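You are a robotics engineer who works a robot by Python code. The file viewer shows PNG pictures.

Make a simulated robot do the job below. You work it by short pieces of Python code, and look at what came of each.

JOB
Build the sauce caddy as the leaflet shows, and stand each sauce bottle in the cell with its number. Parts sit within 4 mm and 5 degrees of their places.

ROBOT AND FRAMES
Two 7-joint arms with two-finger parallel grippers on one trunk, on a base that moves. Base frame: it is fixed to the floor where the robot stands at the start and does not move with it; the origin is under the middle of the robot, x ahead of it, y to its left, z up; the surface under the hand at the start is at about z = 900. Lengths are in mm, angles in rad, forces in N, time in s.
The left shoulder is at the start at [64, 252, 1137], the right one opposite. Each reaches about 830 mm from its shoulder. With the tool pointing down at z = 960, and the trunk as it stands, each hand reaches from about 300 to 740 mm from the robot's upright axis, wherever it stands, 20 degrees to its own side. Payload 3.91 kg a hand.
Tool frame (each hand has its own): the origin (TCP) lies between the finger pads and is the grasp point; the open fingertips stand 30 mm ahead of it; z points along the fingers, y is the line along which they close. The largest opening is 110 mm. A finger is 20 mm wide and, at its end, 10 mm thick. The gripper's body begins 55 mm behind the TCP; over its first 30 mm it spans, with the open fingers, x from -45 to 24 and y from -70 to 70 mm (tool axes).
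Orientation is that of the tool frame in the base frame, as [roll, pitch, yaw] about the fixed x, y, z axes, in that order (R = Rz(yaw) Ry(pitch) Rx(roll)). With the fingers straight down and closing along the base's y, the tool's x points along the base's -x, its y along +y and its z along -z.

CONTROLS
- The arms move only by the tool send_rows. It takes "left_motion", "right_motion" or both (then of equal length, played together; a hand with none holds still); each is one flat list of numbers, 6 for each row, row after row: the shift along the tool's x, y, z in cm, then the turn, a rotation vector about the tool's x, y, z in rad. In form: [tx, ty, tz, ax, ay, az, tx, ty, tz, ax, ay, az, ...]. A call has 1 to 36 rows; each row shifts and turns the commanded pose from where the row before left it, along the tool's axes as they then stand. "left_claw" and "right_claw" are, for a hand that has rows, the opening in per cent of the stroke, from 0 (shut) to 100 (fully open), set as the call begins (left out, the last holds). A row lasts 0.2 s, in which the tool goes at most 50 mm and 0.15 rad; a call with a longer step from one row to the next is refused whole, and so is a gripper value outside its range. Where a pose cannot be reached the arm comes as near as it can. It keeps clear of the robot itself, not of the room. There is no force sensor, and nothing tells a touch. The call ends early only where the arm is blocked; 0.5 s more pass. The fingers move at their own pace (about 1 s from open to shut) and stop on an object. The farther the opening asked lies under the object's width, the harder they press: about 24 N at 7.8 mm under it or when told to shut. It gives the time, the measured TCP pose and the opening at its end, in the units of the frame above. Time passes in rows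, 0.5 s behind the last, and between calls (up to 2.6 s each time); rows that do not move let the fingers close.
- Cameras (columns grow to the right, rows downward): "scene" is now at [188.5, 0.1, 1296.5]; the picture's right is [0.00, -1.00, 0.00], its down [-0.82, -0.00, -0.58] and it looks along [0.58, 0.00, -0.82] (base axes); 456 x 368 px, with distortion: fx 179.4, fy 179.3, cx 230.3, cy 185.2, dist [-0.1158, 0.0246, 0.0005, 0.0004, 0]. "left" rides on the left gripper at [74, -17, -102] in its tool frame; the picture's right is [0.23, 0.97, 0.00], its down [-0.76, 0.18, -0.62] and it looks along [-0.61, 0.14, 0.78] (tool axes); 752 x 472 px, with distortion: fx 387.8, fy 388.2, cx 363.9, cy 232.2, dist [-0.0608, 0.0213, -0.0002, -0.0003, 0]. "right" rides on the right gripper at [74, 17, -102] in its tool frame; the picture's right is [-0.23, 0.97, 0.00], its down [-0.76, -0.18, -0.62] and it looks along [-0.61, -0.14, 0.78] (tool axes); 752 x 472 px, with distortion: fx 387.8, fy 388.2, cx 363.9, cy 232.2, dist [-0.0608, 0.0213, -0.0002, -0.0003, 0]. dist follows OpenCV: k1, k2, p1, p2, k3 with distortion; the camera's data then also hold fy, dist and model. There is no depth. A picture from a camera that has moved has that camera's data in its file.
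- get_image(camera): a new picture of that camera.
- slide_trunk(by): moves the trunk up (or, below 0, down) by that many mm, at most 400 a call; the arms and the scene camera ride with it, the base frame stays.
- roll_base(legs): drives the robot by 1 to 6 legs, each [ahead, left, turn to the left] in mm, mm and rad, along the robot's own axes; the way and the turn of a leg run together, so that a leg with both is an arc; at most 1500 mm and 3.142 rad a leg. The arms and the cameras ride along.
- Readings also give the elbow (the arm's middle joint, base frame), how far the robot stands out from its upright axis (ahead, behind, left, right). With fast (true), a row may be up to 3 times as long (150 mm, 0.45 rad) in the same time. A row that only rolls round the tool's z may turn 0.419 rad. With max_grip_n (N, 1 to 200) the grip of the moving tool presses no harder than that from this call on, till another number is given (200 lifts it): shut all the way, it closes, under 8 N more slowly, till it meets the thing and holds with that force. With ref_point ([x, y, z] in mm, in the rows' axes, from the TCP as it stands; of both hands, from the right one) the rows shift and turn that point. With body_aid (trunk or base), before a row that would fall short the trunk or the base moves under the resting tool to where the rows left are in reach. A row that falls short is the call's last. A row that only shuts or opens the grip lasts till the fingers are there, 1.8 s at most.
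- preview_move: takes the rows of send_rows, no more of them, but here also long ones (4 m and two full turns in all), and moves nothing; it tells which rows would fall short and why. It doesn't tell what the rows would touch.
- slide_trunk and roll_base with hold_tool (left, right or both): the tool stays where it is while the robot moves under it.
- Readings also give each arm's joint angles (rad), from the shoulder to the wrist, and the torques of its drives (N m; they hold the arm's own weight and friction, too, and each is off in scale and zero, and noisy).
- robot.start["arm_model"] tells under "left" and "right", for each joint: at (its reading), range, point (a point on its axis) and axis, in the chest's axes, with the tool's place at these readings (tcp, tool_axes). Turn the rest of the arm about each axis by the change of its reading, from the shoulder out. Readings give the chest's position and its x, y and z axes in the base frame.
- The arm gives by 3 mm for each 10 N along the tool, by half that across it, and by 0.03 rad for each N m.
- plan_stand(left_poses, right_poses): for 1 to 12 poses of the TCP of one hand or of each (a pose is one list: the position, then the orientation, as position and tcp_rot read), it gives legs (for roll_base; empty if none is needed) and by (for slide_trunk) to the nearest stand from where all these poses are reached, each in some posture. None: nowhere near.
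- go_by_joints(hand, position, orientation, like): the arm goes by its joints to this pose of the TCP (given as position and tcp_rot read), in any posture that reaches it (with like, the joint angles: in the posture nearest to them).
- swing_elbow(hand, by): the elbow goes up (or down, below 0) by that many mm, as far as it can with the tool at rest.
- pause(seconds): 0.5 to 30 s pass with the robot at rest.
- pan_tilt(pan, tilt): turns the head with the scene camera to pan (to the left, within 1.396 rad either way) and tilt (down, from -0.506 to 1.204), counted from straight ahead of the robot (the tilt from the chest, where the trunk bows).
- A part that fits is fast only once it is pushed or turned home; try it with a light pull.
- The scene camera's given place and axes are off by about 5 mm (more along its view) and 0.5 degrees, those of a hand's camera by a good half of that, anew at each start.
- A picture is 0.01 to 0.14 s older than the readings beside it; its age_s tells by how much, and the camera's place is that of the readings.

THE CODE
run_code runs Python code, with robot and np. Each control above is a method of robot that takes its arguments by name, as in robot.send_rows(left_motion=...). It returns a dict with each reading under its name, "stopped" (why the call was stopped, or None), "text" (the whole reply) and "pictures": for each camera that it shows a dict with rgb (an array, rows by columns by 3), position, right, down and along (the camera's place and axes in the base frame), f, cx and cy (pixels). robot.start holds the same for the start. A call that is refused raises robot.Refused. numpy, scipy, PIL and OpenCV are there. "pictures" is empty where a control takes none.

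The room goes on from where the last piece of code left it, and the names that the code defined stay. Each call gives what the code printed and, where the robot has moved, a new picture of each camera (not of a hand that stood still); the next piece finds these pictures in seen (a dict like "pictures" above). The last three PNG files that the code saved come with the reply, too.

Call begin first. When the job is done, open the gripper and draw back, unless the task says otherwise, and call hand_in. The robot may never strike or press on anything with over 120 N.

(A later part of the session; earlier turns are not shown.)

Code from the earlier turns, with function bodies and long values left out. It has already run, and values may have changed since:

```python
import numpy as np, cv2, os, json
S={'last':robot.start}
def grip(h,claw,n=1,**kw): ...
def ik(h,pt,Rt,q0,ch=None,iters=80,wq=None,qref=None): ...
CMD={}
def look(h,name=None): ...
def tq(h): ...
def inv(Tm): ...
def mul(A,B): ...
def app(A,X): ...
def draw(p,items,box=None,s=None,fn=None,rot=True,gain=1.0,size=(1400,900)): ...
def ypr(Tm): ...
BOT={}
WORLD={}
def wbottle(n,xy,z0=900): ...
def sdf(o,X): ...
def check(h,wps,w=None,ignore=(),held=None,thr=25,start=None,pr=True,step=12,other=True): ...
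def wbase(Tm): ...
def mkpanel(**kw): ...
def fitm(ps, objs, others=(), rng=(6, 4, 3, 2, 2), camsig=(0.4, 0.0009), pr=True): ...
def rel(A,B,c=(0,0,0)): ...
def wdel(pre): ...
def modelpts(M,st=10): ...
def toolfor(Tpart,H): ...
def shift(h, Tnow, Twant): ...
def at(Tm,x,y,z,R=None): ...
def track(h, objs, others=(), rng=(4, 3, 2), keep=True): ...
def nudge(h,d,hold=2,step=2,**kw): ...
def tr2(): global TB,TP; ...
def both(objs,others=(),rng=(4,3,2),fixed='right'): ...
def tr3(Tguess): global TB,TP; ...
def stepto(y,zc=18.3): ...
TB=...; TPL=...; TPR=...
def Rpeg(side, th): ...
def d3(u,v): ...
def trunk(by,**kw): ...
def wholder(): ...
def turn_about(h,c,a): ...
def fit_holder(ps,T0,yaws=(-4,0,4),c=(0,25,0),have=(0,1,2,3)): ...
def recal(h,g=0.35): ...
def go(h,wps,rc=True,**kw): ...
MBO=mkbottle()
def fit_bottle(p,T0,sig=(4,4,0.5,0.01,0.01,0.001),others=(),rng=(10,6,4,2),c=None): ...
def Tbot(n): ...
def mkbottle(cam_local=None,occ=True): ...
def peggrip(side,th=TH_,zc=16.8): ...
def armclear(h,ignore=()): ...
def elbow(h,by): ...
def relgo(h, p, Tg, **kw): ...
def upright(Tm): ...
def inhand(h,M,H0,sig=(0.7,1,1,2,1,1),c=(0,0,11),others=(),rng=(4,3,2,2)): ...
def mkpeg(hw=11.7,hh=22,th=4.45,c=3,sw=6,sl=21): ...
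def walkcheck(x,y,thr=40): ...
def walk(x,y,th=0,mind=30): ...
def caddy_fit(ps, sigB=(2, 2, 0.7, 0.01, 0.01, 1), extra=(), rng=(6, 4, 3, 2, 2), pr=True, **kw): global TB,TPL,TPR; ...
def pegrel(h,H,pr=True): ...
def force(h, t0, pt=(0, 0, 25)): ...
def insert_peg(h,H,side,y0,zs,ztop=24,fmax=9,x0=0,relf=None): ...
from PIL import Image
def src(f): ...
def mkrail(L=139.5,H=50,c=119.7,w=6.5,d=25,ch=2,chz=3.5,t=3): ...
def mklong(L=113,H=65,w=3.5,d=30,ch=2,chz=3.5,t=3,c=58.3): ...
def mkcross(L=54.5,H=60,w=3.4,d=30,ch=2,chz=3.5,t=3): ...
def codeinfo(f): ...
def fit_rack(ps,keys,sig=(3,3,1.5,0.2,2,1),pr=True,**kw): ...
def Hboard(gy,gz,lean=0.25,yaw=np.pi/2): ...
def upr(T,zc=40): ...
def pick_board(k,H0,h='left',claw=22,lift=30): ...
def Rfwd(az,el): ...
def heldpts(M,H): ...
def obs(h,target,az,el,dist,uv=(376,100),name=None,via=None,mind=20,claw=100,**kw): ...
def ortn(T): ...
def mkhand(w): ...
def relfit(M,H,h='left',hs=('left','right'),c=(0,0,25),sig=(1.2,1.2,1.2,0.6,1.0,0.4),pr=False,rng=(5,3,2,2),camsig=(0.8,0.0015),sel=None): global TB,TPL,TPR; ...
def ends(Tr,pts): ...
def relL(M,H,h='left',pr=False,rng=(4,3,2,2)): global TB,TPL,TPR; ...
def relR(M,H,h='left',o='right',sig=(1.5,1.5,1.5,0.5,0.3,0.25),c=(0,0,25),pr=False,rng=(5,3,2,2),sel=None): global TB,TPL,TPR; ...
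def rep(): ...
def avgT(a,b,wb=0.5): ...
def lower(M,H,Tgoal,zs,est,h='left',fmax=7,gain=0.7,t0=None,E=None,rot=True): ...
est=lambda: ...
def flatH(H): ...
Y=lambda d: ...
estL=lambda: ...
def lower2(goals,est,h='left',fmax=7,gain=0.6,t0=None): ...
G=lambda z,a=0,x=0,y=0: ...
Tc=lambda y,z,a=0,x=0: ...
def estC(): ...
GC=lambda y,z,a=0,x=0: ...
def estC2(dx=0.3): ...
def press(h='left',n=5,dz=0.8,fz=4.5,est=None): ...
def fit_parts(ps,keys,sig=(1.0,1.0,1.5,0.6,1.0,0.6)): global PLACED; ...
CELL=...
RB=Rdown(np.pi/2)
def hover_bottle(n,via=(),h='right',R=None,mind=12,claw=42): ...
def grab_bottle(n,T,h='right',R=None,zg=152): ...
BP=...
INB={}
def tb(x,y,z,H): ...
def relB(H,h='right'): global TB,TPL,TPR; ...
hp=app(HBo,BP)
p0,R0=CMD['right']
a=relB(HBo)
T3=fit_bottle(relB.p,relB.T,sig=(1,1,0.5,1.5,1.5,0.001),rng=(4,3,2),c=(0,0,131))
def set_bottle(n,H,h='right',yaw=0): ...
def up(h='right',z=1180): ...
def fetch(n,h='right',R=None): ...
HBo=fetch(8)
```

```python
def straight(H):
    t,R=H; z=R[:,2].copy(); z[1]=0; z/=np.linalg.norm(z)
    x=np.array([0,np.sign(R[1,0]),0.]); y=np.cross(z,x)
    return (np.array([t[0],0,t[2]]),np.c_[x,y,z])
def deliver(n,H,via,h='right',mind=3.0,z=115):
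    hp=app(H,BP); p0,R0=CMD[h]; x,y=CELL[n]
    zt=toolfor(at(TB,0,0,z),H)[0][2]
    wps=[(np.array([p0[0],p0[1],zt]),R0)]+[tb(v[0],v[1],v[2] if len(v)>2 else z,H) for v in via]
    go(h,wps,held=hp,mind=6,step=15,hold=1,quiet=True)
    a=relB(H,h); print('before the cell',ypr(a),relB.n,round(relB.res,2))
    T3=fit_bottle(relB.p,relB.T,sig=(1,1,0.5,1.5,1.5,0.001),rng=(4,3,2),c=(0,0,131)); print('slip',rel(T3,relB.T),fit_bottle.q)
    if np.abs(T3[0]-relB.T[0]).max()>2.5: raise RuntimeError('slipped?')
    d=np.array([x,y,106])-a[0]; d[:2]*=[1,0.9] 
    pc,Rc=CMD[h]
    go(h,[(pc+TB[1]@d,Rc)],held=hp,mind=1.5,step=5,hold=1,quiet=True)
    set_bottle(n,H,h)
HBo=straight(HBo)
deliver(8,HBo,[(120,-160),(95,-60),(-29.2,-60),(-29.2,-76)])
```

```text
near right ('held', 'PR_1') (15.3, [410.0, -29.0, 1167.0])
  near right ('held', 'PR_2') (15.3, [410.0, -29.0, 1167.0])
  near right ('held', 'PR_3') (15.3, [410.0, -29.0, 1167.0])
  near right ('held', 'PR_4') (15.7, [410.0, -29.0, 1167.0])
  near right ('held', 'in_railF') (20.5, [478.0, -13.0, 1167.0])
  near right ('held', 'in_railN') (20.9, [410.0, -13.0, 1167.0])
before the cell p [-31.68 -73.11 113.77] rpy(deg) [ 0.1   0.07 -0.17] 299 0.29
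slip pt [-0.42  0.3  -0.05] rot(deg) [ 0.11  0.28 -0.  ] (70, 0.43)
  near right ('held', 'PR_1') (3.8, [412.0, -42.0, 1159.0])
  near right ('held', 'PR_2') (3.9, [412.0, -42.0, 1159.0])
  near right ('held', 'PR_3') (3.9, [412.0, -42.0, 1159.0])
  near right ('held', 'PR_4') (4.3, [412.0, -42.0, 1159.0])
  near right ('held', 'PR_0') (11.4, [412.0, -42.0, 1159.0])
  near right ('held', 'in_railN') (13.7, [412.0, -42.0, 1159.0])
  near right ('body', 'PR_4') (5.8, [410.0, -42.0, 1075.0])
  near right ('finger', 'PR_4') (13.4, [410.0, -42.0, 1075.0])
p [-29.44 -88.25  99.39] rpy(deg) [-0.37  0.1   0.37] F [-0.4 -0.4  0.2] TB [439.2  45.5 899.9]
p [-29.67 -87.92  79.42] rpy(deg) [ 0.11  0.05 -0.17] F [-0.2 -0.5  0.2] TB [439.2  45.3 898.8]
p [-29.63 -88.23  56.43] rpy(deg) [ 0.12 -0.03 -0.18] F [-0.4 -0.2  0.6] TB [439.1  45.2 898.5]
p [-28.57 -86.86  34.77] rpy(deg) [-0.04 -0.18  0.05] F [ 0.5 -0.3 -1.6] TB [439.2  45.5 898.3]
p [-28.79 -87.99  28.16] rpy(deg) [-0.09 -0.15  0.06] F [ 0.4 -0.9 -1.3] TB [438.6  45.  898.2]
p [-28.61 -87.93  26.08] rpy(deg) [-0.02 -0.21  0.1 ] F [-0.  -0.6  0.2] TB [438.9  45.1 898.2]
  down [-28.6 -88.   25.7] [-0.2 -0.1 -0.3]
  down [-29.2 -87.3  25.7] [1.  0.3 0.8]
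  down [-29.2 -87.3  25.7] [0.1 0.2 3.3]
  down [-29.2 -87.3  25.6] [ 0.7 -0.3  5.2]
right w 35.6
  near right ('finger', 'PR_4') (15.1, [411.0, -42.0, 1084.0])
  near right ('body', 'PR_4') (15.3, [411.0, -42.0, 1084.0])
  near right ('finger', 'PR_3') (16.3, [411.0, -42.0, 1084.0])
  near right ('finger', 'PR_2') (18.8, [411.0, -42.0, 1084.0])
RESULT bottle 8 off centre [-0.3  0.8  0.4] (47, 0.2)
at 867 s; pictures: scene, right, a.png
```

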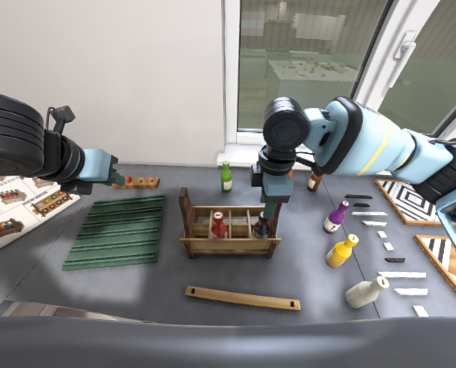

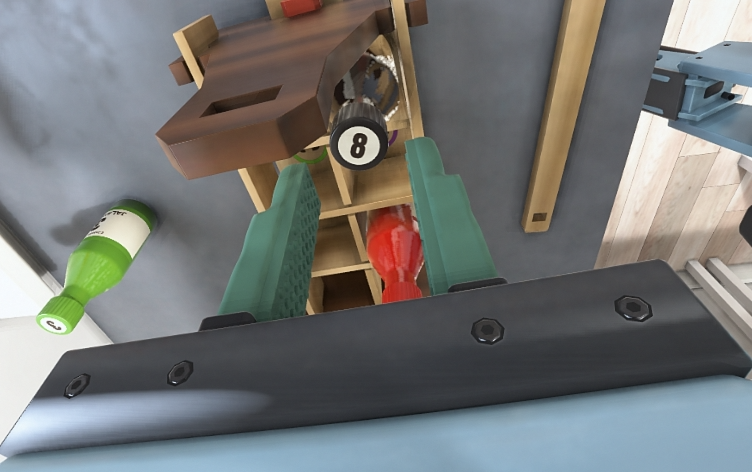

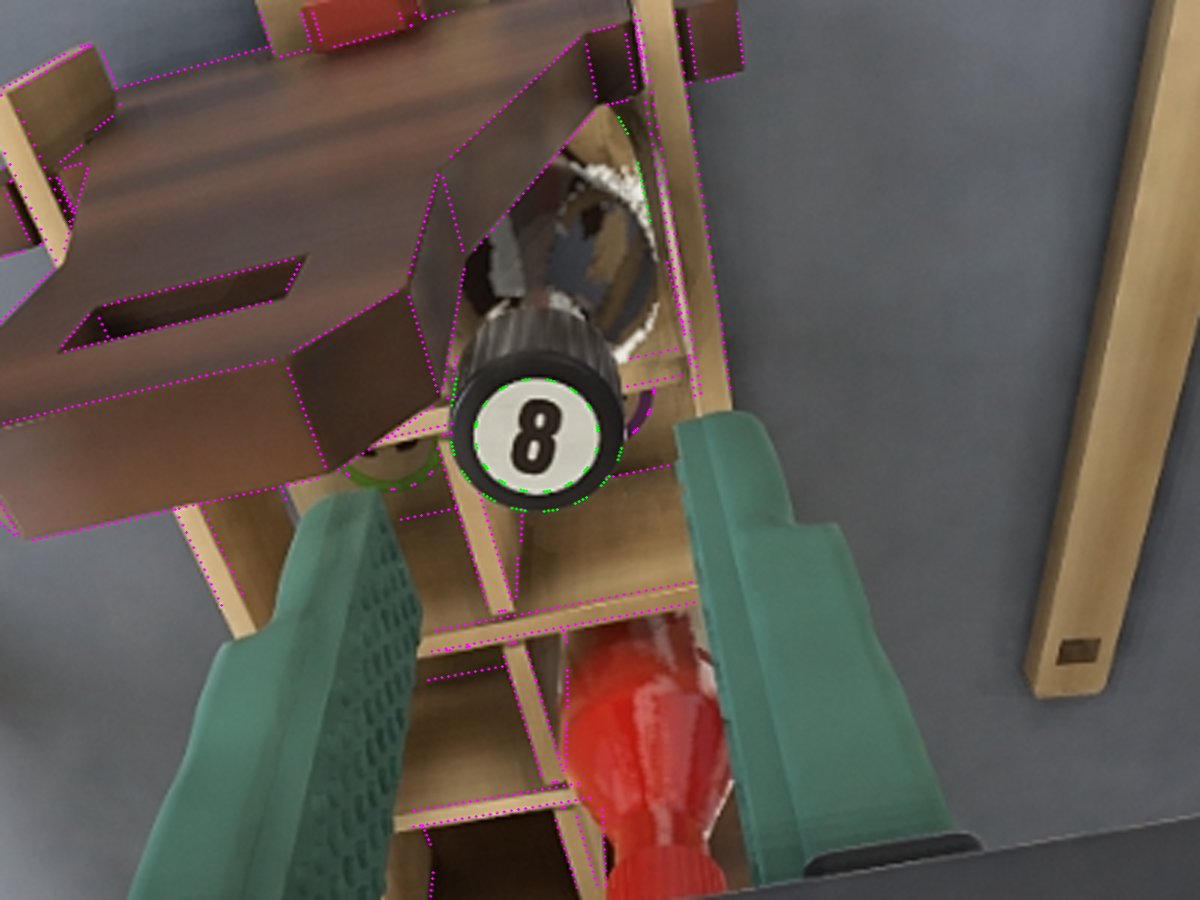

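```python
HBo=straight(fetch(7))
Image.open('/tmp/a.png').save('/tmp/c.png')
deliver(7,HBo,[(60,-260),(120,-160),(95,-29.2),(20,-29.2),(-25,-29.2)])
```

```text
near right ('finger', 'PR_4') (16.7, [411.0, -41.0, 1128.0])
right at [ 468.9 -303.3 1103. ] err [ 0.2 -0.3  1.6] aerr(deg) [ 0.  -0.1  0.2] w 45.8 elb [215.1, -474.3, 1255.4]
bottle 7 moved by [-1.8 -0.3  0.5] q (61, 0.39)
centring error [-0.4  -0.65  1.02] (75, 0.31)
right w 24.8
F [ 0.5 -0.2 -1.4]
in hand [  0.32   0.22 151.32] axis [0.1 0. ] (70, 0.27)
  near right ('held', 'bot8') (12.8, [415.0, 17.0, 1165.0])
  near right ('held', 'bot6') (13.4, [415.0, 17.0, 1165.0])
  near right ('held', 'in_railF') (20.5, [524.0, 16.0, 1165.0])
  near right ('held', 'in_railN') (22.1, [415.0, 17.0, 1165.0])
  near right ('held', 'table') (23.6, [467.0, -304.0, 1075.0])
  near right ('held', 'PR_0') (24.8, [550.0, -60.0, 1165.0])
before the cell p [-24.76 -29.27 113.16] rpy(deg) [ 0.14 -0.11  0.24] 299 0.18
slip pt [ 0.36  0.31 -0.28] rot(deg) [ 0.07 -0.06  0.  ] (70, 0.31)
  near right ('held', 'in_railN') (12.6, [411.0, 17.0, 1158.0])
  near right ('held', 'bot6') (12.6, [411.0, 17.0, 1158.0])
  near right ('held', 'bot8') (12.9, [411.0, 17.0, 1158.0])
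  near right ('held', 'in_crossR') (22.7, [411.0, 17.0, 1158.0])
  near right ('held', 'in_long') (23.0, [411.0, 17.0, 1158.0])
  near right ('held', 'in_cross0') (23.3, [411.0, 17.0, 1158.0])
p [-28.84 -29.02  97.69] rpy(deg) [ 0.1  -0.13 -0.21] F [-0.2  0.1 -0.8] TB [439.6  46.6 900.1]
p [-29.26 -30.46  78.78] rpy(deg) [-0.21  0.07 -0.27] F [ 0.4 -0.2 -0.7] TB [439.9  46.2 900.2]
p [-29.77 -29.53  55.7 ] rpy(deg) [-0.2   0.09 -0.31] F [ 0.3  0.1 -0. ] TB [439.7  46.9 900.4]
p [-29.79 -29.95  32.64] rpy(deg) [-0.21  0.2   0.22] F [ 0.2  0.  -1.8] TB [439.9  47.  900. ]
p [-29.45 -29.12  27.88] rpy(deg) [0.29 0.15 0.19] F [ 0.5 -0.4 -0.9] TB [439.1  46.1 899.8]
p [-29.39 -29.28  25.92] rpy(deg) [0.23 0.09 0.18] F [ 0.6 -0.1 -1.1] TB [439.2  46.8 900.2]
  down [-29.2 -28.6  25.3] [-0.3 -0.   1.5]
  down [-29.3 -28.7  24.8] [-0.1 -0.2  0.2]
  down [-29.3 -28.8  24.4] [-0.2  0.1  1. ]
  down [-29.3 -28.8  24.4] [-0.2 -0.2  1.7]
  down [-29.3 -28.8  24.4] [-0.  -0.1  4.1]
right w 36.9
RESULT bottle 7 off centre [-0.8  0.1  0.7] (55, 0.36)
at 896 s; pictures: scene, right, b.png, c.png, a.png
```

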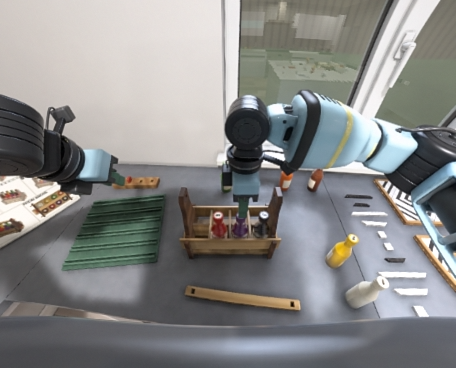

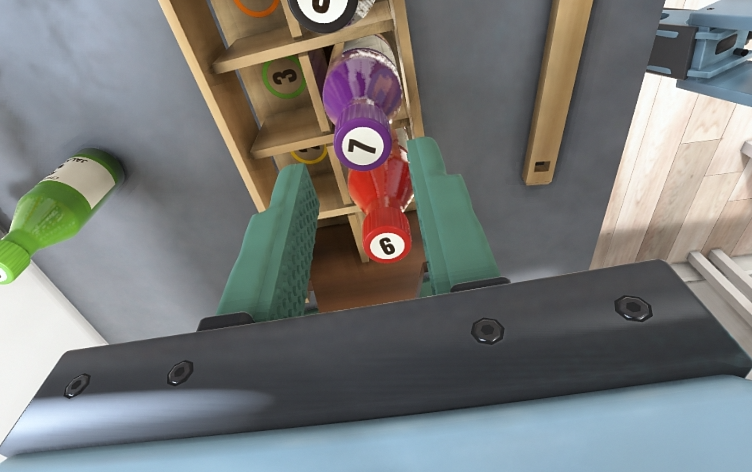

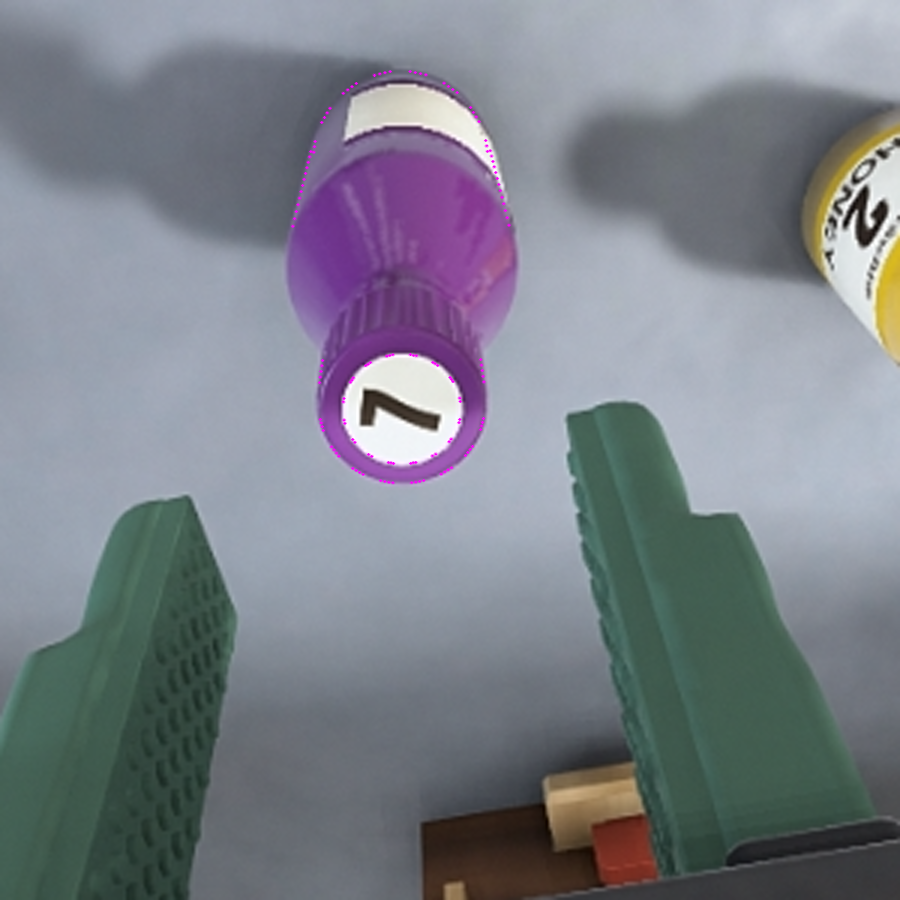

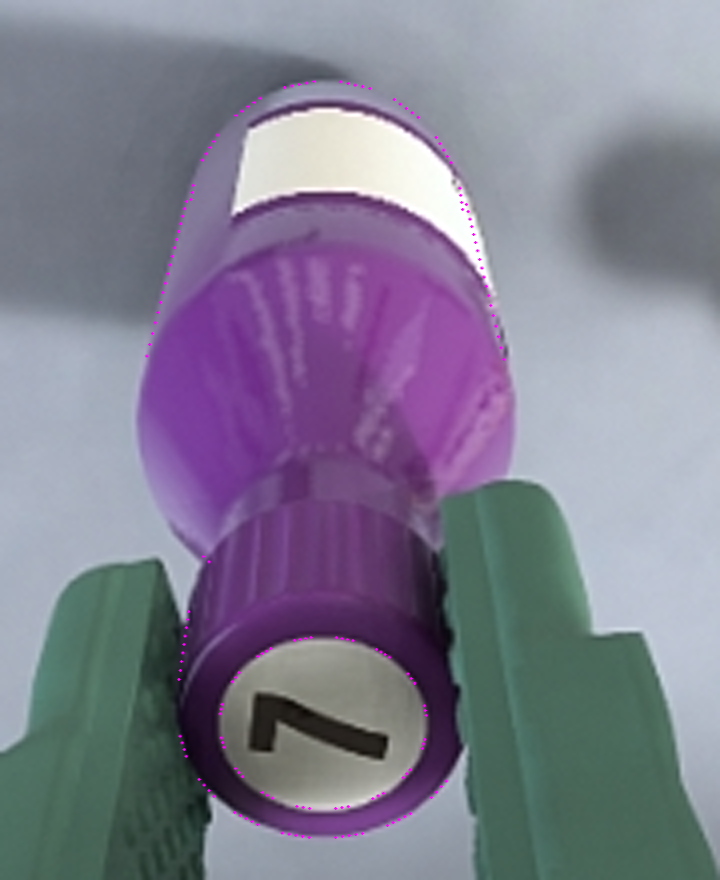

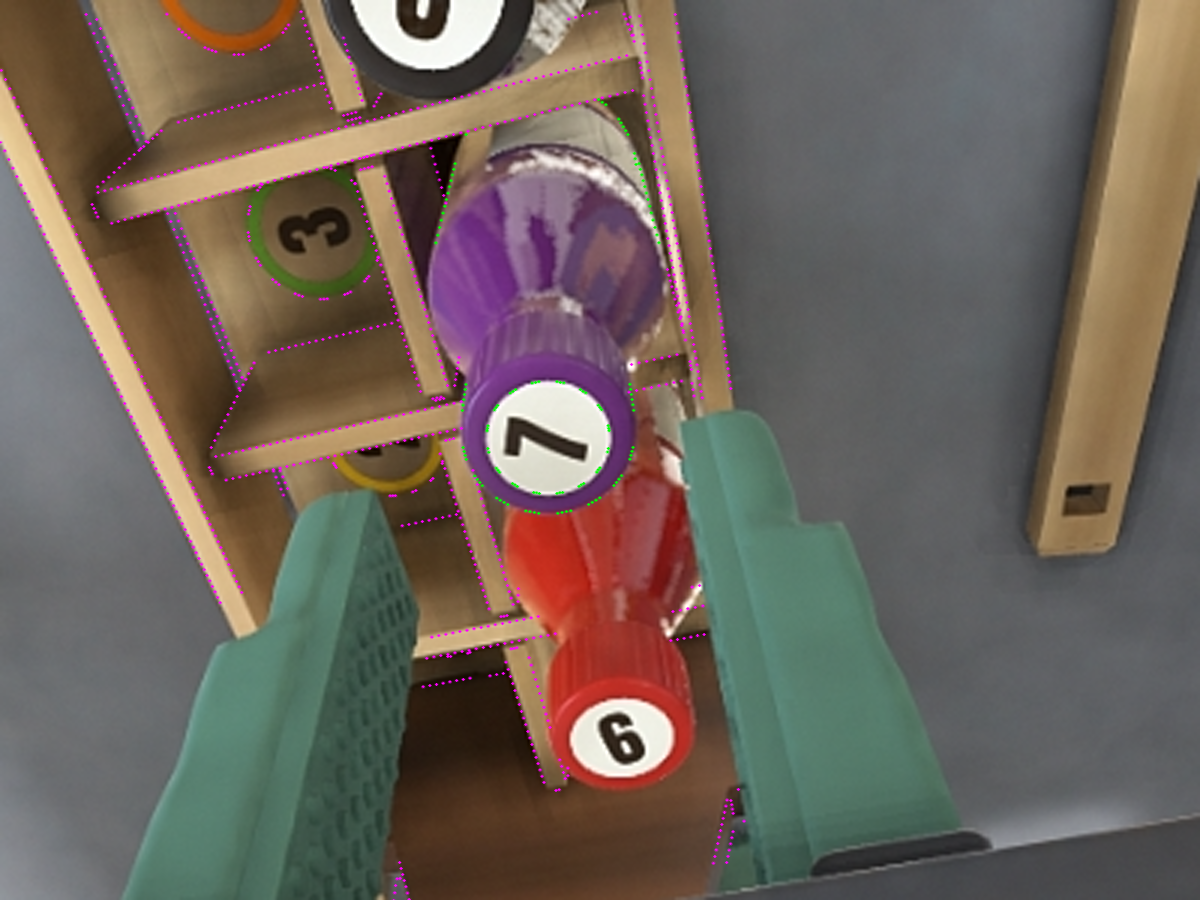

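```python
go('right',[up(z=1190),(np.array([470,-130,1190.]),RB)],mind=8,quiet=True)
print(S['last']['robot x, y, heading'],S['last']['chest position'],S['last']['stands out'])
cur=np.array(S['last']['robot x, y, heading'][:2])
q1=np.array([1.7,0.4,-1.45,1.0,1.5,-1.6,-0.9])
for st in [(68,20),(68,70),(68,130),(68,200)]:
    d=np.r_[cur-np.array(st),0]; print('stand',st)
    for n in [5,4,3]:
        b=BOT[n]; out=[]
        for P in [(b[0],b[1],1052),(b[0],b[1],1180),at(TB,*CELL[n],176)[0],at(TB,*CELL[n],265)[0]]:
            r=ik('right',np.array(P,float)+d,RB,q1); out.append((round(r[0][3],2),round(r[1],3)))
        print('  ',n,[(float(a),float(b)) for a,b in out])
```

```text
[9.8, 49.0, -0.009] [8.0, 49.2, 1251.8] [513.0, 280.0, 607.0, 495.0]
stand (68, 20)
   5 [(0.95, 0.0), (0.84, 0.0), (1.59, 0.0), (1.54, 0.0)]
   4 [(0.92, 0.0), (0.81, 0.0), (1.87, 0.0), (1.81, 0.0)]
   3 [(0.42, 0.149), (0.49, 0.109), (1.74, 0.0), (1.69, 0.0)]
stand (68, 70)
   5 [(0.88, 0.0), (0.75, 0.0), (1.76, 0.0), (1.71, 0.0)]
   4 [(0.94, 0.0), (0.83, 0.0), (1.95, 0.0), (1.89, 0.0)]
   3 [(0.48, 0.0), (0.19, 0.013), (1.85, 0.0), (1.8, 0.0)]
stand (68, 130)
   5 [(0.72, 0.0), (0.55, 0.0), (1.93, 0.0), (1.87, 0.0)]
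   4 [(0.91, 0.0), (0.79, 0.0), (2.01, 0.0), (1.96, 0.0)]
   3 [(0.77, 0.0), (0.63, 0.0), (1.95, 0.0), (1.89, 0.0)]
stand (68, 200)
   5 [(0.19, 0.007), (0.08, 0.059), (2.08, 0.0), (2.02, 0.0)]
   4 [(0.8, 0.0), (0.67, 0.0), (2.05, 0.0), (1.99, 0.0)]
   3 [(0.93, 0.0), (0.82, 0.0), (2.02, 0.0), (1.97, 0.0)]
at 899 s; pictures: scene, right
```

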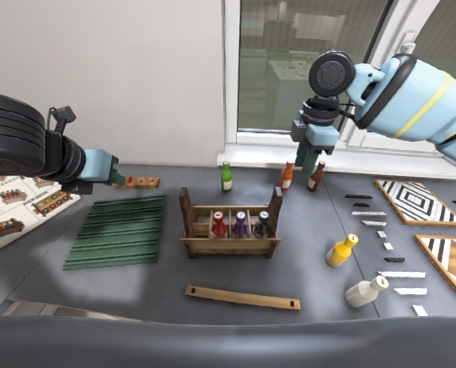

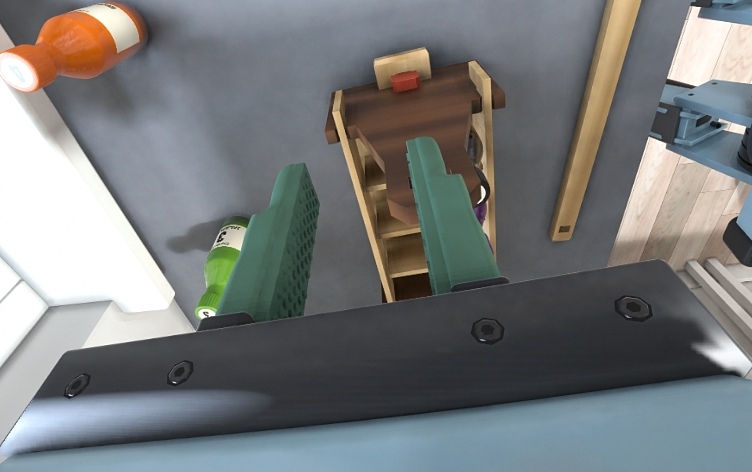

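```python
walk(66,120)
print(S['last']['robot x, y, heading'])
def refit(hs=('right',),rng=(10,6,4,2,2)):
    global TB,TPL,TPR
    ps=[look(h) for h in hs]; old=TB
    oth=[(MBO,mul(TB,T)) for T in INB.values()]
    caddy_fit(ps,sigB=(4,4,1,0.01,0.01,1),others=oth,rng=rng,pr=False,camsig=(0.3,0.0005))
    TB=ortn(TB);TPL=ortn(TPL);TPR=ortn(TPR)
    for n,T in INB.items(): wbottle(n,mul(TB,T)[0][:2],z0=TB[0][2]+24)
    print('TB',ypr(TB),'change',np.round(TB[0]-old[0],1),[len(r) for r in fitm.rs],round(float(np.median(np.abs(np.concatenate(fitm.rs)))),2))
    return fitm.ps
go('right',[(np.array([455,-100,1190.]),RB)],mind=8,quiet=True,hold=1)
ps=refit()
draw(ps[0],[(caddy_fit.M,TB)]+[(MBO,mul(TB,T)) for T in INB.values()],box=(200,0,600,300),s=3,fn='/tmp/a.png',rot=False)
```

```text
robot [67.2, 121.7, -0.004] chest [63.5, 119.9, 1250.7]
[67.3, 121.8, -0.004]
TB p [439.03  43.82 899.99] rpy(deg) [-0.01  0.09  0.  ] change [-0.2 -2.2 -1. ] [413] 0.23
at 902 s; pictures: scene, right, left, a.png
```

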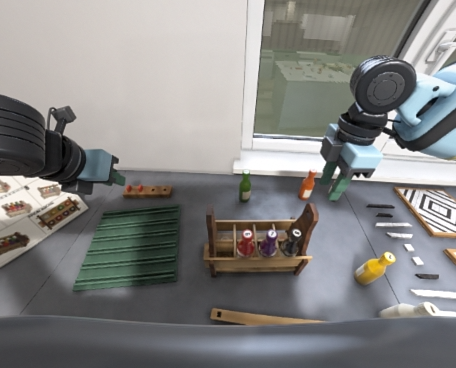

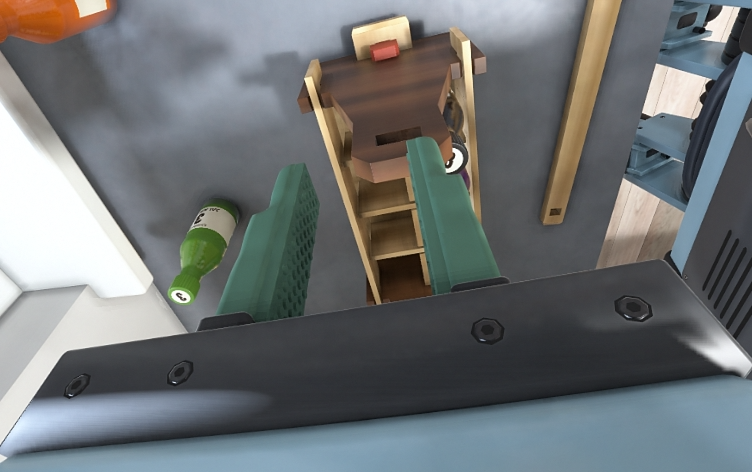

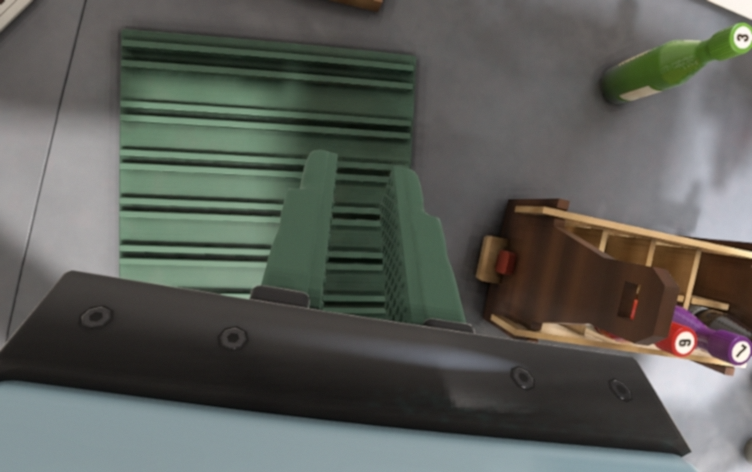

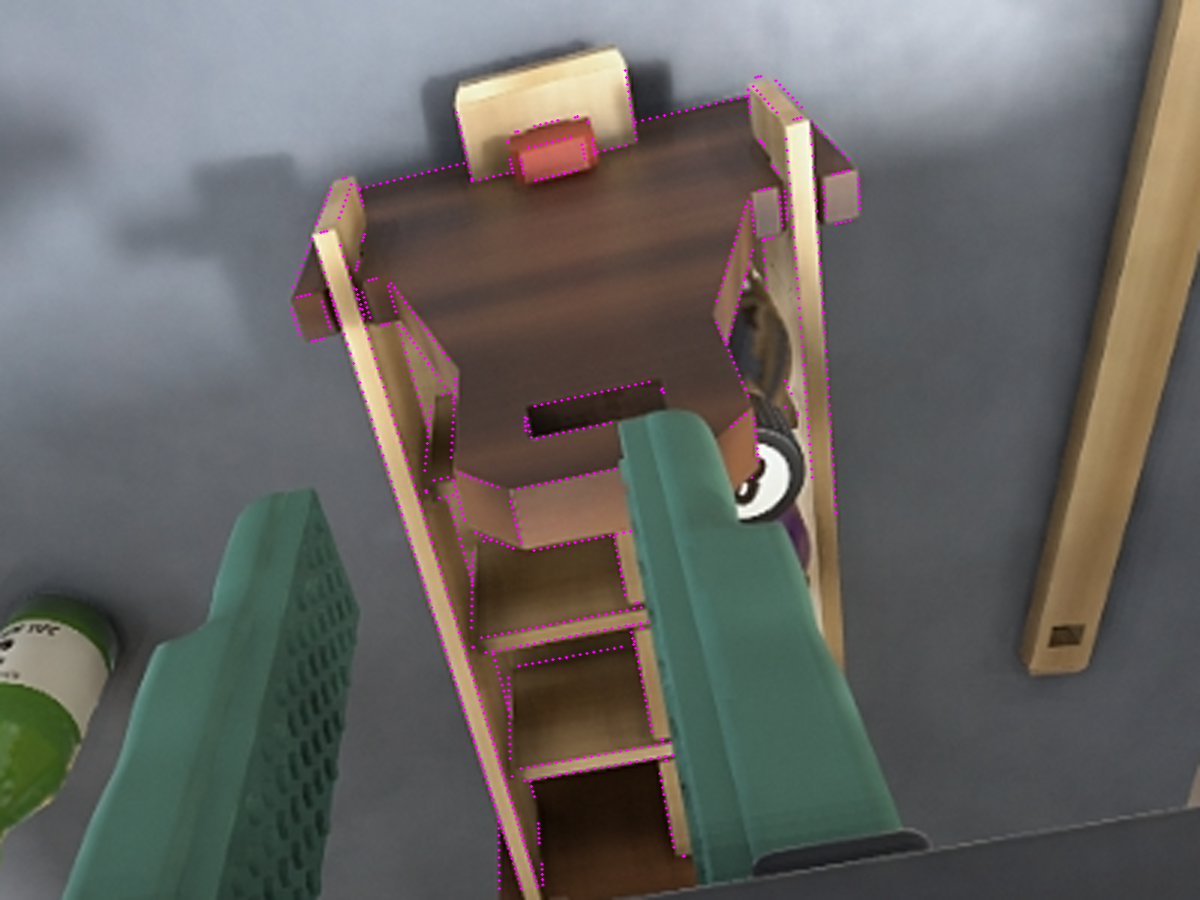

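```python
HBo=straight(fetch(5))
Image.open('/tmp/a.png').save('/tmp/c.png')
deliver(5,HBo,[(165,-310),(125,-160),(100,60),(30,76),(-20,82)])
```

```text
right at [ 676.1 -308.7 1102.4] err [0.7 1.8 1. ] aerr(deg) [-0.2 -0.  -0. ] w 45.9 elb [369.0, -300.4, 1266.1]
bottle 5 moved by [-1.3 -0.4  0.5] q (57, 0.4)
centring error [ 1.25 -1.65  0.86] (73, 0.36)
centring error [-0.07  0.47 -0.11] (68, 0.3)
right w 25.0
F [-0.  -0.2 -0.4]
in hand [ -0.52  -0.65 152.23] axis [0.3  0.37] (58, 0.23)
  near right ('held', 'bot6') (8.5, [419.0, 126.0, 1167.0])
  near right ('held', 'PL_2') (9.5, [419.0, 126.0, 1167.0])
  near right ('held', 'PL_3') (9.5, [419.0, 126.0, 1167.0])
  near right ('held', 'PL_4') (9.5, [419.0, 126.0, 1167.0])
  near right ('held', 'PL_1') (9.6, [419.0, 126.0, 1167.0])
  near right ('held', 'in_railF') (20.5, [516.0, 109.0, 1167.0])
before the cell p [-19.51  81.52 117.03] rpy(deg) [ 0.15 -0.16  0.  ] 455 0.17
slip pt [ 0.09  0.32 -0.28] rot(deg) [ 0.07  0.08 -0.  ] (70, 0.39)
  near right ('held', 'PL_1') (5.8, [410.0, 132.0, 1157.0])
  near right ('held', 'PL_2') (5.8, [410.0, 132.0, 1157.0])
  near right ('held', 'PL_3') (5.8, [410.0, 132.0, 1157.0])
  near right ('held', 'PL_4') (6.7, [410.0, 132.0, 1157.0])
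  near right ('held', 'PL_0') (10.3, [410.0, 132.0, 1157.0])
  near right ('held', 'in_railN') (10.6, [410.0, 132.0, 1157.0])
  near right ('body', 'PL_4') (6.1, [411.0, 134.0, 1076.0])
  near right ('finger', 'PL_4') (12.5, [411.0, 134.0, 1076.0])
p [-28.94  87.99  98.81] rpy(deg) [ 0.1  -0.17 -0.03] F [-0.1 -0.  -0.3] TB [440.3  46.3 900.5]
p [-30.2   87.63  79.29] rpy(deg) [ 0.15  0.35 -0.05] F [ 0.1 -0.2  1. ] TB [438.4  46.1 900.7]
p [-29.79  88.03  55.44] rpy(deg) [ 0.08 -0.16 -0.01] F [ 0.3  0.  -0.1] TB [439.5  46.1 900.5]
p [-28.82  86.79  34.3 ] rpy(deg) [ 0.07 -0.16 -0.04] F [ 0.6  0.4 -1.2] TB [439.2  45.1 900.1]
p [-29.74  87.57  27.69] rpy(deg) [ 0.06  0.41 -0.04] F [ 0.8  0.2 -1.4] TB [438.6  45.7 900.4]
p [-28.68  86.54  25.93] rpy(deg) [-0.39 -0.14  0.  ] F [-0.   0.8 -1.5] TB [439.6  46.  900.2]
p [-28.46  87.47  26.63] rpy(deg) [ 0.06 -0.13 -0.04] F [ 0.5 -0.4 -0.1] TB [439.3  46.  900.2]
  down [-28.5  87.5  25.6] [-0.5  0.3  0.1]
  down [-28.4  87.5  24.9] [-0.   0.  -0.5]
  down [-28.4  87.5  24.7] [ 0.2  0.4 -0.3]
  down [-28.7  88.1  24.6] [ 0.2 -0.5  4. ]
right w 36.0
  near right ('finger', 'PL_4') (16.2, [411.0, 134.0, 1086.0])
  near right ('body', 'PL_4') (16.9, [411.0, 134.0, 1086.0])
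  near right ('finger', 'PL_3') (17.0, [411.0, 134.0, 1097.0])
  near right ('finger', 'PL_2') (20.3, [411.0, 134.0, 1086.0])
RESULT bottle 5 off centre [0.3 0.1 0.7] (55, 0.27)
at 933 s; pictures: scene, right, b.png, c.png, a.png
```

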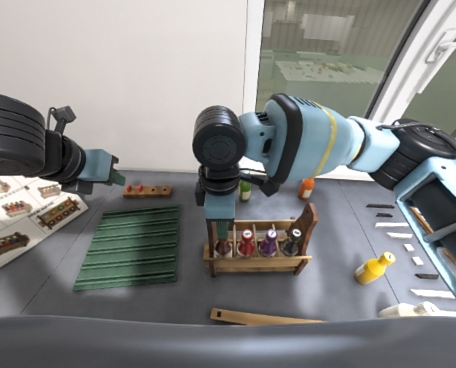

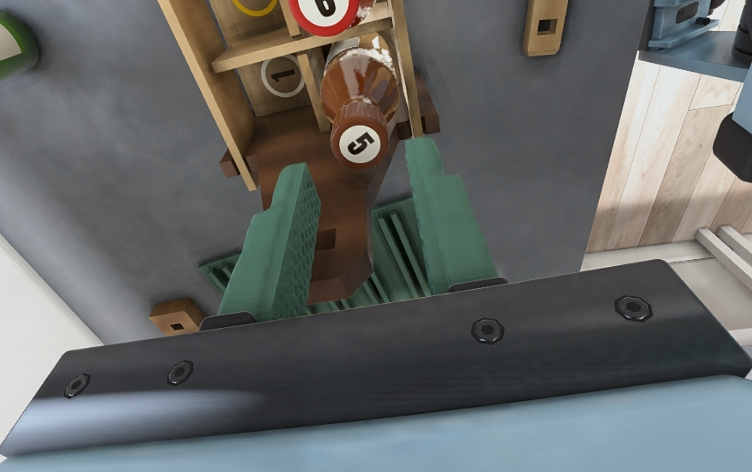

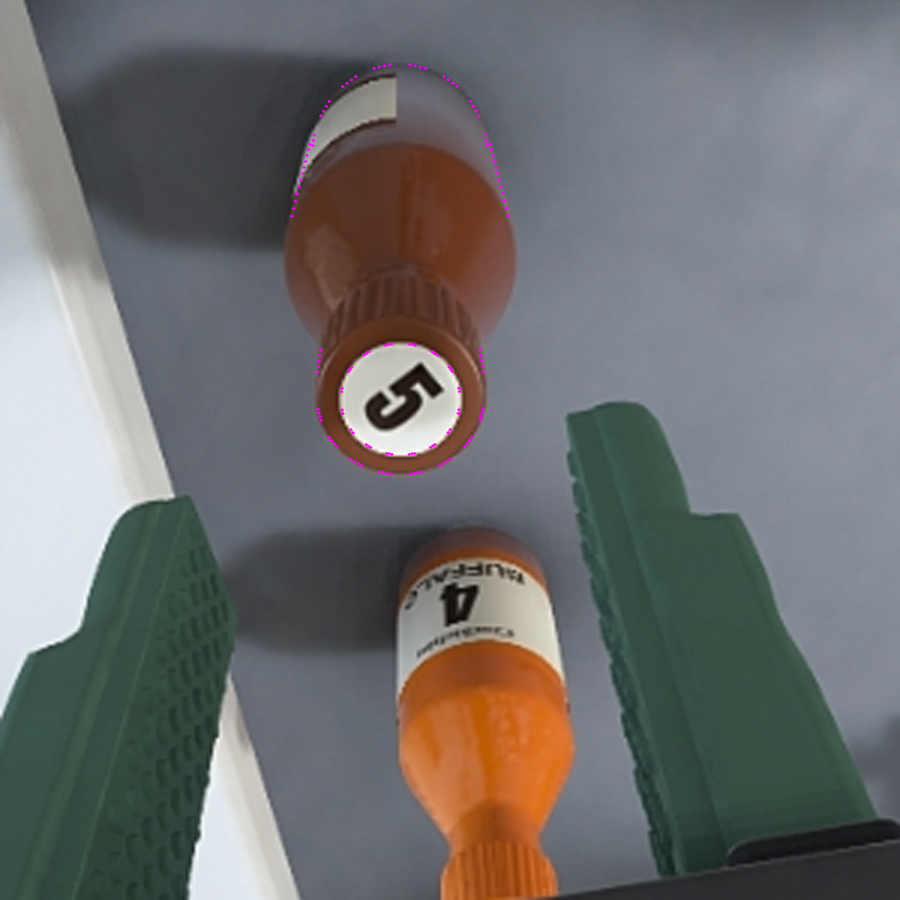

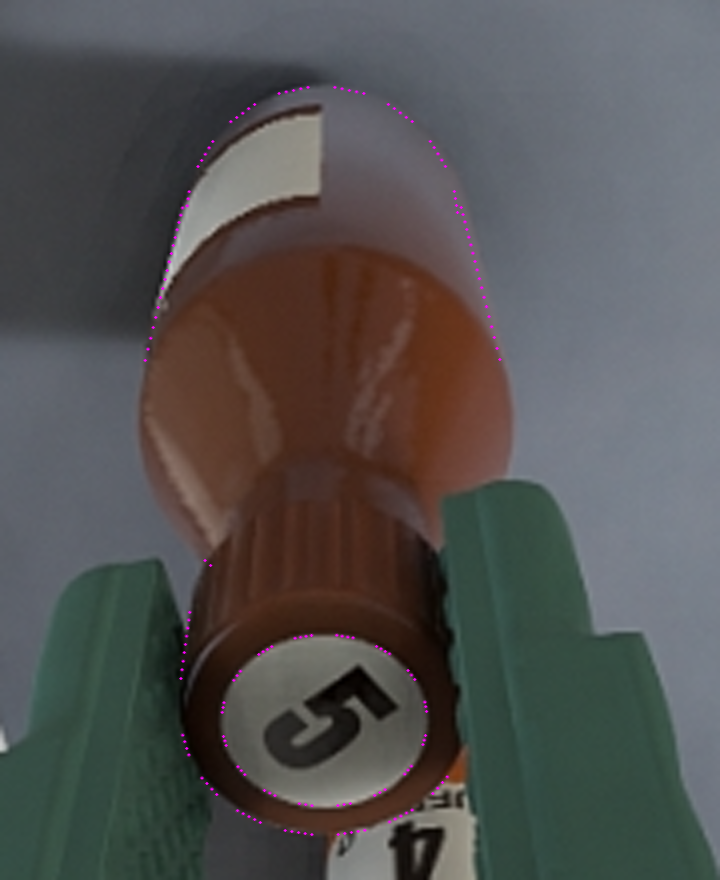

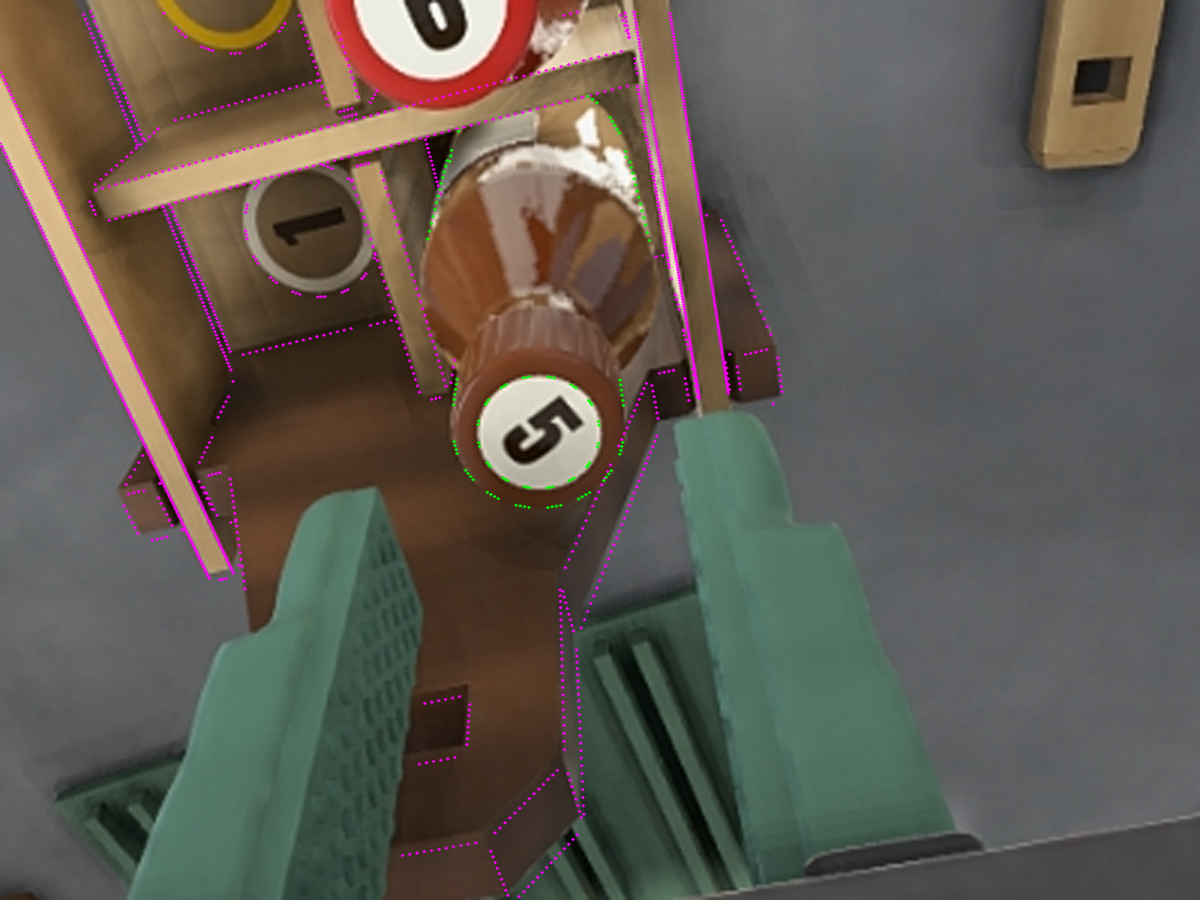

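```python
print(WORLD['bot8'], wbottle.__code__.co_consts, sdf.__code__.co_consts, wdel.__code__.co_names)
print([k for k in WORLD if 'bot' in k])
```

```text
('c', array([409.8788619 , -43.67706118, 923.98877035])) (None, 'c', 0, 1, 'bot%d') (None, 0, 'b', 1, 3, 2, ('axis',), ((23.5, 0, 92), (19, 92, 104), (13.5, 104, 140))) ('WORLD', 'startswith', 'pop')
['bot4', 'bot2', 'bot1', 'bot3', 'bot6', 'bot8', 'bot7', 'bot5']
at 933 s; pictures: none, as the robot has not moved
```

```python
HBo=straight(fetch(4))
Image.open('/tmp/a.png').save('/tmp/c.png')
deliver(4,HBo,[(150,-150),(100,-72),(45,-74),(33,-78)])
```

```text
near right ('finger', 'PL_4') (16.2, [411.0, 134.0, 1144.0])
right at [ 680.7 -185.8 1101.7] err [-1.5 -1.4  0.3] aerr(deg) [-0.3 -0.  -0.1] w 45.6 elb [386.1, -268.9, 1265.1]
bottle 4 moved by [-1.6 -0.5  0.5] q (61, 0.37)
centring error [ 1.88 -1.79  0.33] (75, 0.38)
centring error [-0.12 -0.79  1.14] (76, 0.43)
centring error [-0.15  0.08  0.06] (76, 0.44)
right w 24.8
F [-0.2 -0.2 -1.3]
in hand [ -0.62  -0.45 152.02] axis [0.18 0.27] (70, 0.42)
  near right ('held', 'PR_1') (13.5, [473.0, -32.0, 1168.0])
  near right ('held', 'PR_2') (13.5, [473.0, -32.0, 1168.0])
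  near right ('held', 'PR_3') (13.6, [473.0, -32.0, 1168.0])
  near right ('held', 'PR_4') (14.6, [473.0, -32.0, 1168.0])
  near right ('held', 'bot8') (18.3, [473.0, -32.0, 1168.0])
  near right ('held', 'in_railF') (20.5, [518.0, -27.0, 1168.0])
before the cell p [ 32.96 -76.74 115.15] rpy(deg) [ 0.03 -0.14 -0.02] 335 0.33
slip pt [ 0.55  1.88 -0.1 ] rot(deg) [ 0.74 -0.08  0.  ] (62, 0.3)
  near right ('held', 'PR_1') (4.9, [469.0, -42.0, 1159.0])
  near right ('held', 'PR_2') (4.9, [469.0, -42.0, 1159.0])
  near right ('held', 'PR_3') (5.0, [469.0, -42.0, 1159.0])
  near right ('held', 'PR_4') (5.8, [469.0, -42.0, 1159.0])
  near right ('held', 'PR_0') (11.4, [469.0, -42.0, 1159.0])
  near right ('held', 'in_railF') (12.7, [469.0, -42.0, 1159.0])
  near right ('body', 'PR_4') (6.3, [469.0, -43.0, 1076.0])
  near right ('finger', 'PR_4') (13.0, [469.0, -43.0, 1076.0])
p [ 29.46 -86.65  98.63] rpy(deg) [ 0.05 -0.07 -0.05] F [ 0.8 -0.1 -0.3] TB [438.8  44.9 900.9]
p [ 29.05 -87.47  79.04] rpy(deg) [-0.   -0.03 -0.03] F [ 0.5 -0.2  0.8] TB [439.6  44.7 900.6]
p [ 28.7  -88.27  55.4 ] rpy(deg) [ 0.04 -0.05 -0.04] F [ 0.1 -0.1  0.6] TB [439.1  44.8 900.6]
p [ 30.27 -88.33  35.04] rpy(deg) [-0.03 -0.07  0.12] F [ 0.7  0.1 -0.3] TB [439.1  45.4 899.2]
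p [ 29.09 -87.67  28.39] rpy(deg) [-0.06 -0.    0.11] F [ 0.5 -0.2  0.1] TB [439.6  45.  898.8]
p [ 28.99 -87.28  26.8 ] rpy(deg) [0.02 0.   0.15] F [ 0.2 -0.6  0.7] TB [440.   44.6 899.6]
  down [ 29.1 -87.4  26. ] [-0.3  0.2  1.2]
  down [ 29.2 -87.4  25.2] [0.  0.7 0.1]
  down [ 29.2 -87.4  25.2] [0.2 0.2 4.4]
right w 37.0
  near right ('finger', 'PR_4') (14.7, [469.0, -43.0, 1121.0])
  near right ('finger', 'PR_3') (15.1, [469.0, -43.0, 1087.0])
  near right ('finger', 'bot8') (16.1, [469.0, -43.0, 1087.0])
  near right ('body', 'PR_4') (18.3, [469.0, -43.0, 1087.0])
  near right ('finger', 'PR_2') (19.4, [469.0, -43.0, 1087.0])
RESULT bottle 4 off centre [-0.1  0.6  0.3] (36, 0.26)
at 960 s; pictures: scene, right, b.png, c.png, a.png
```

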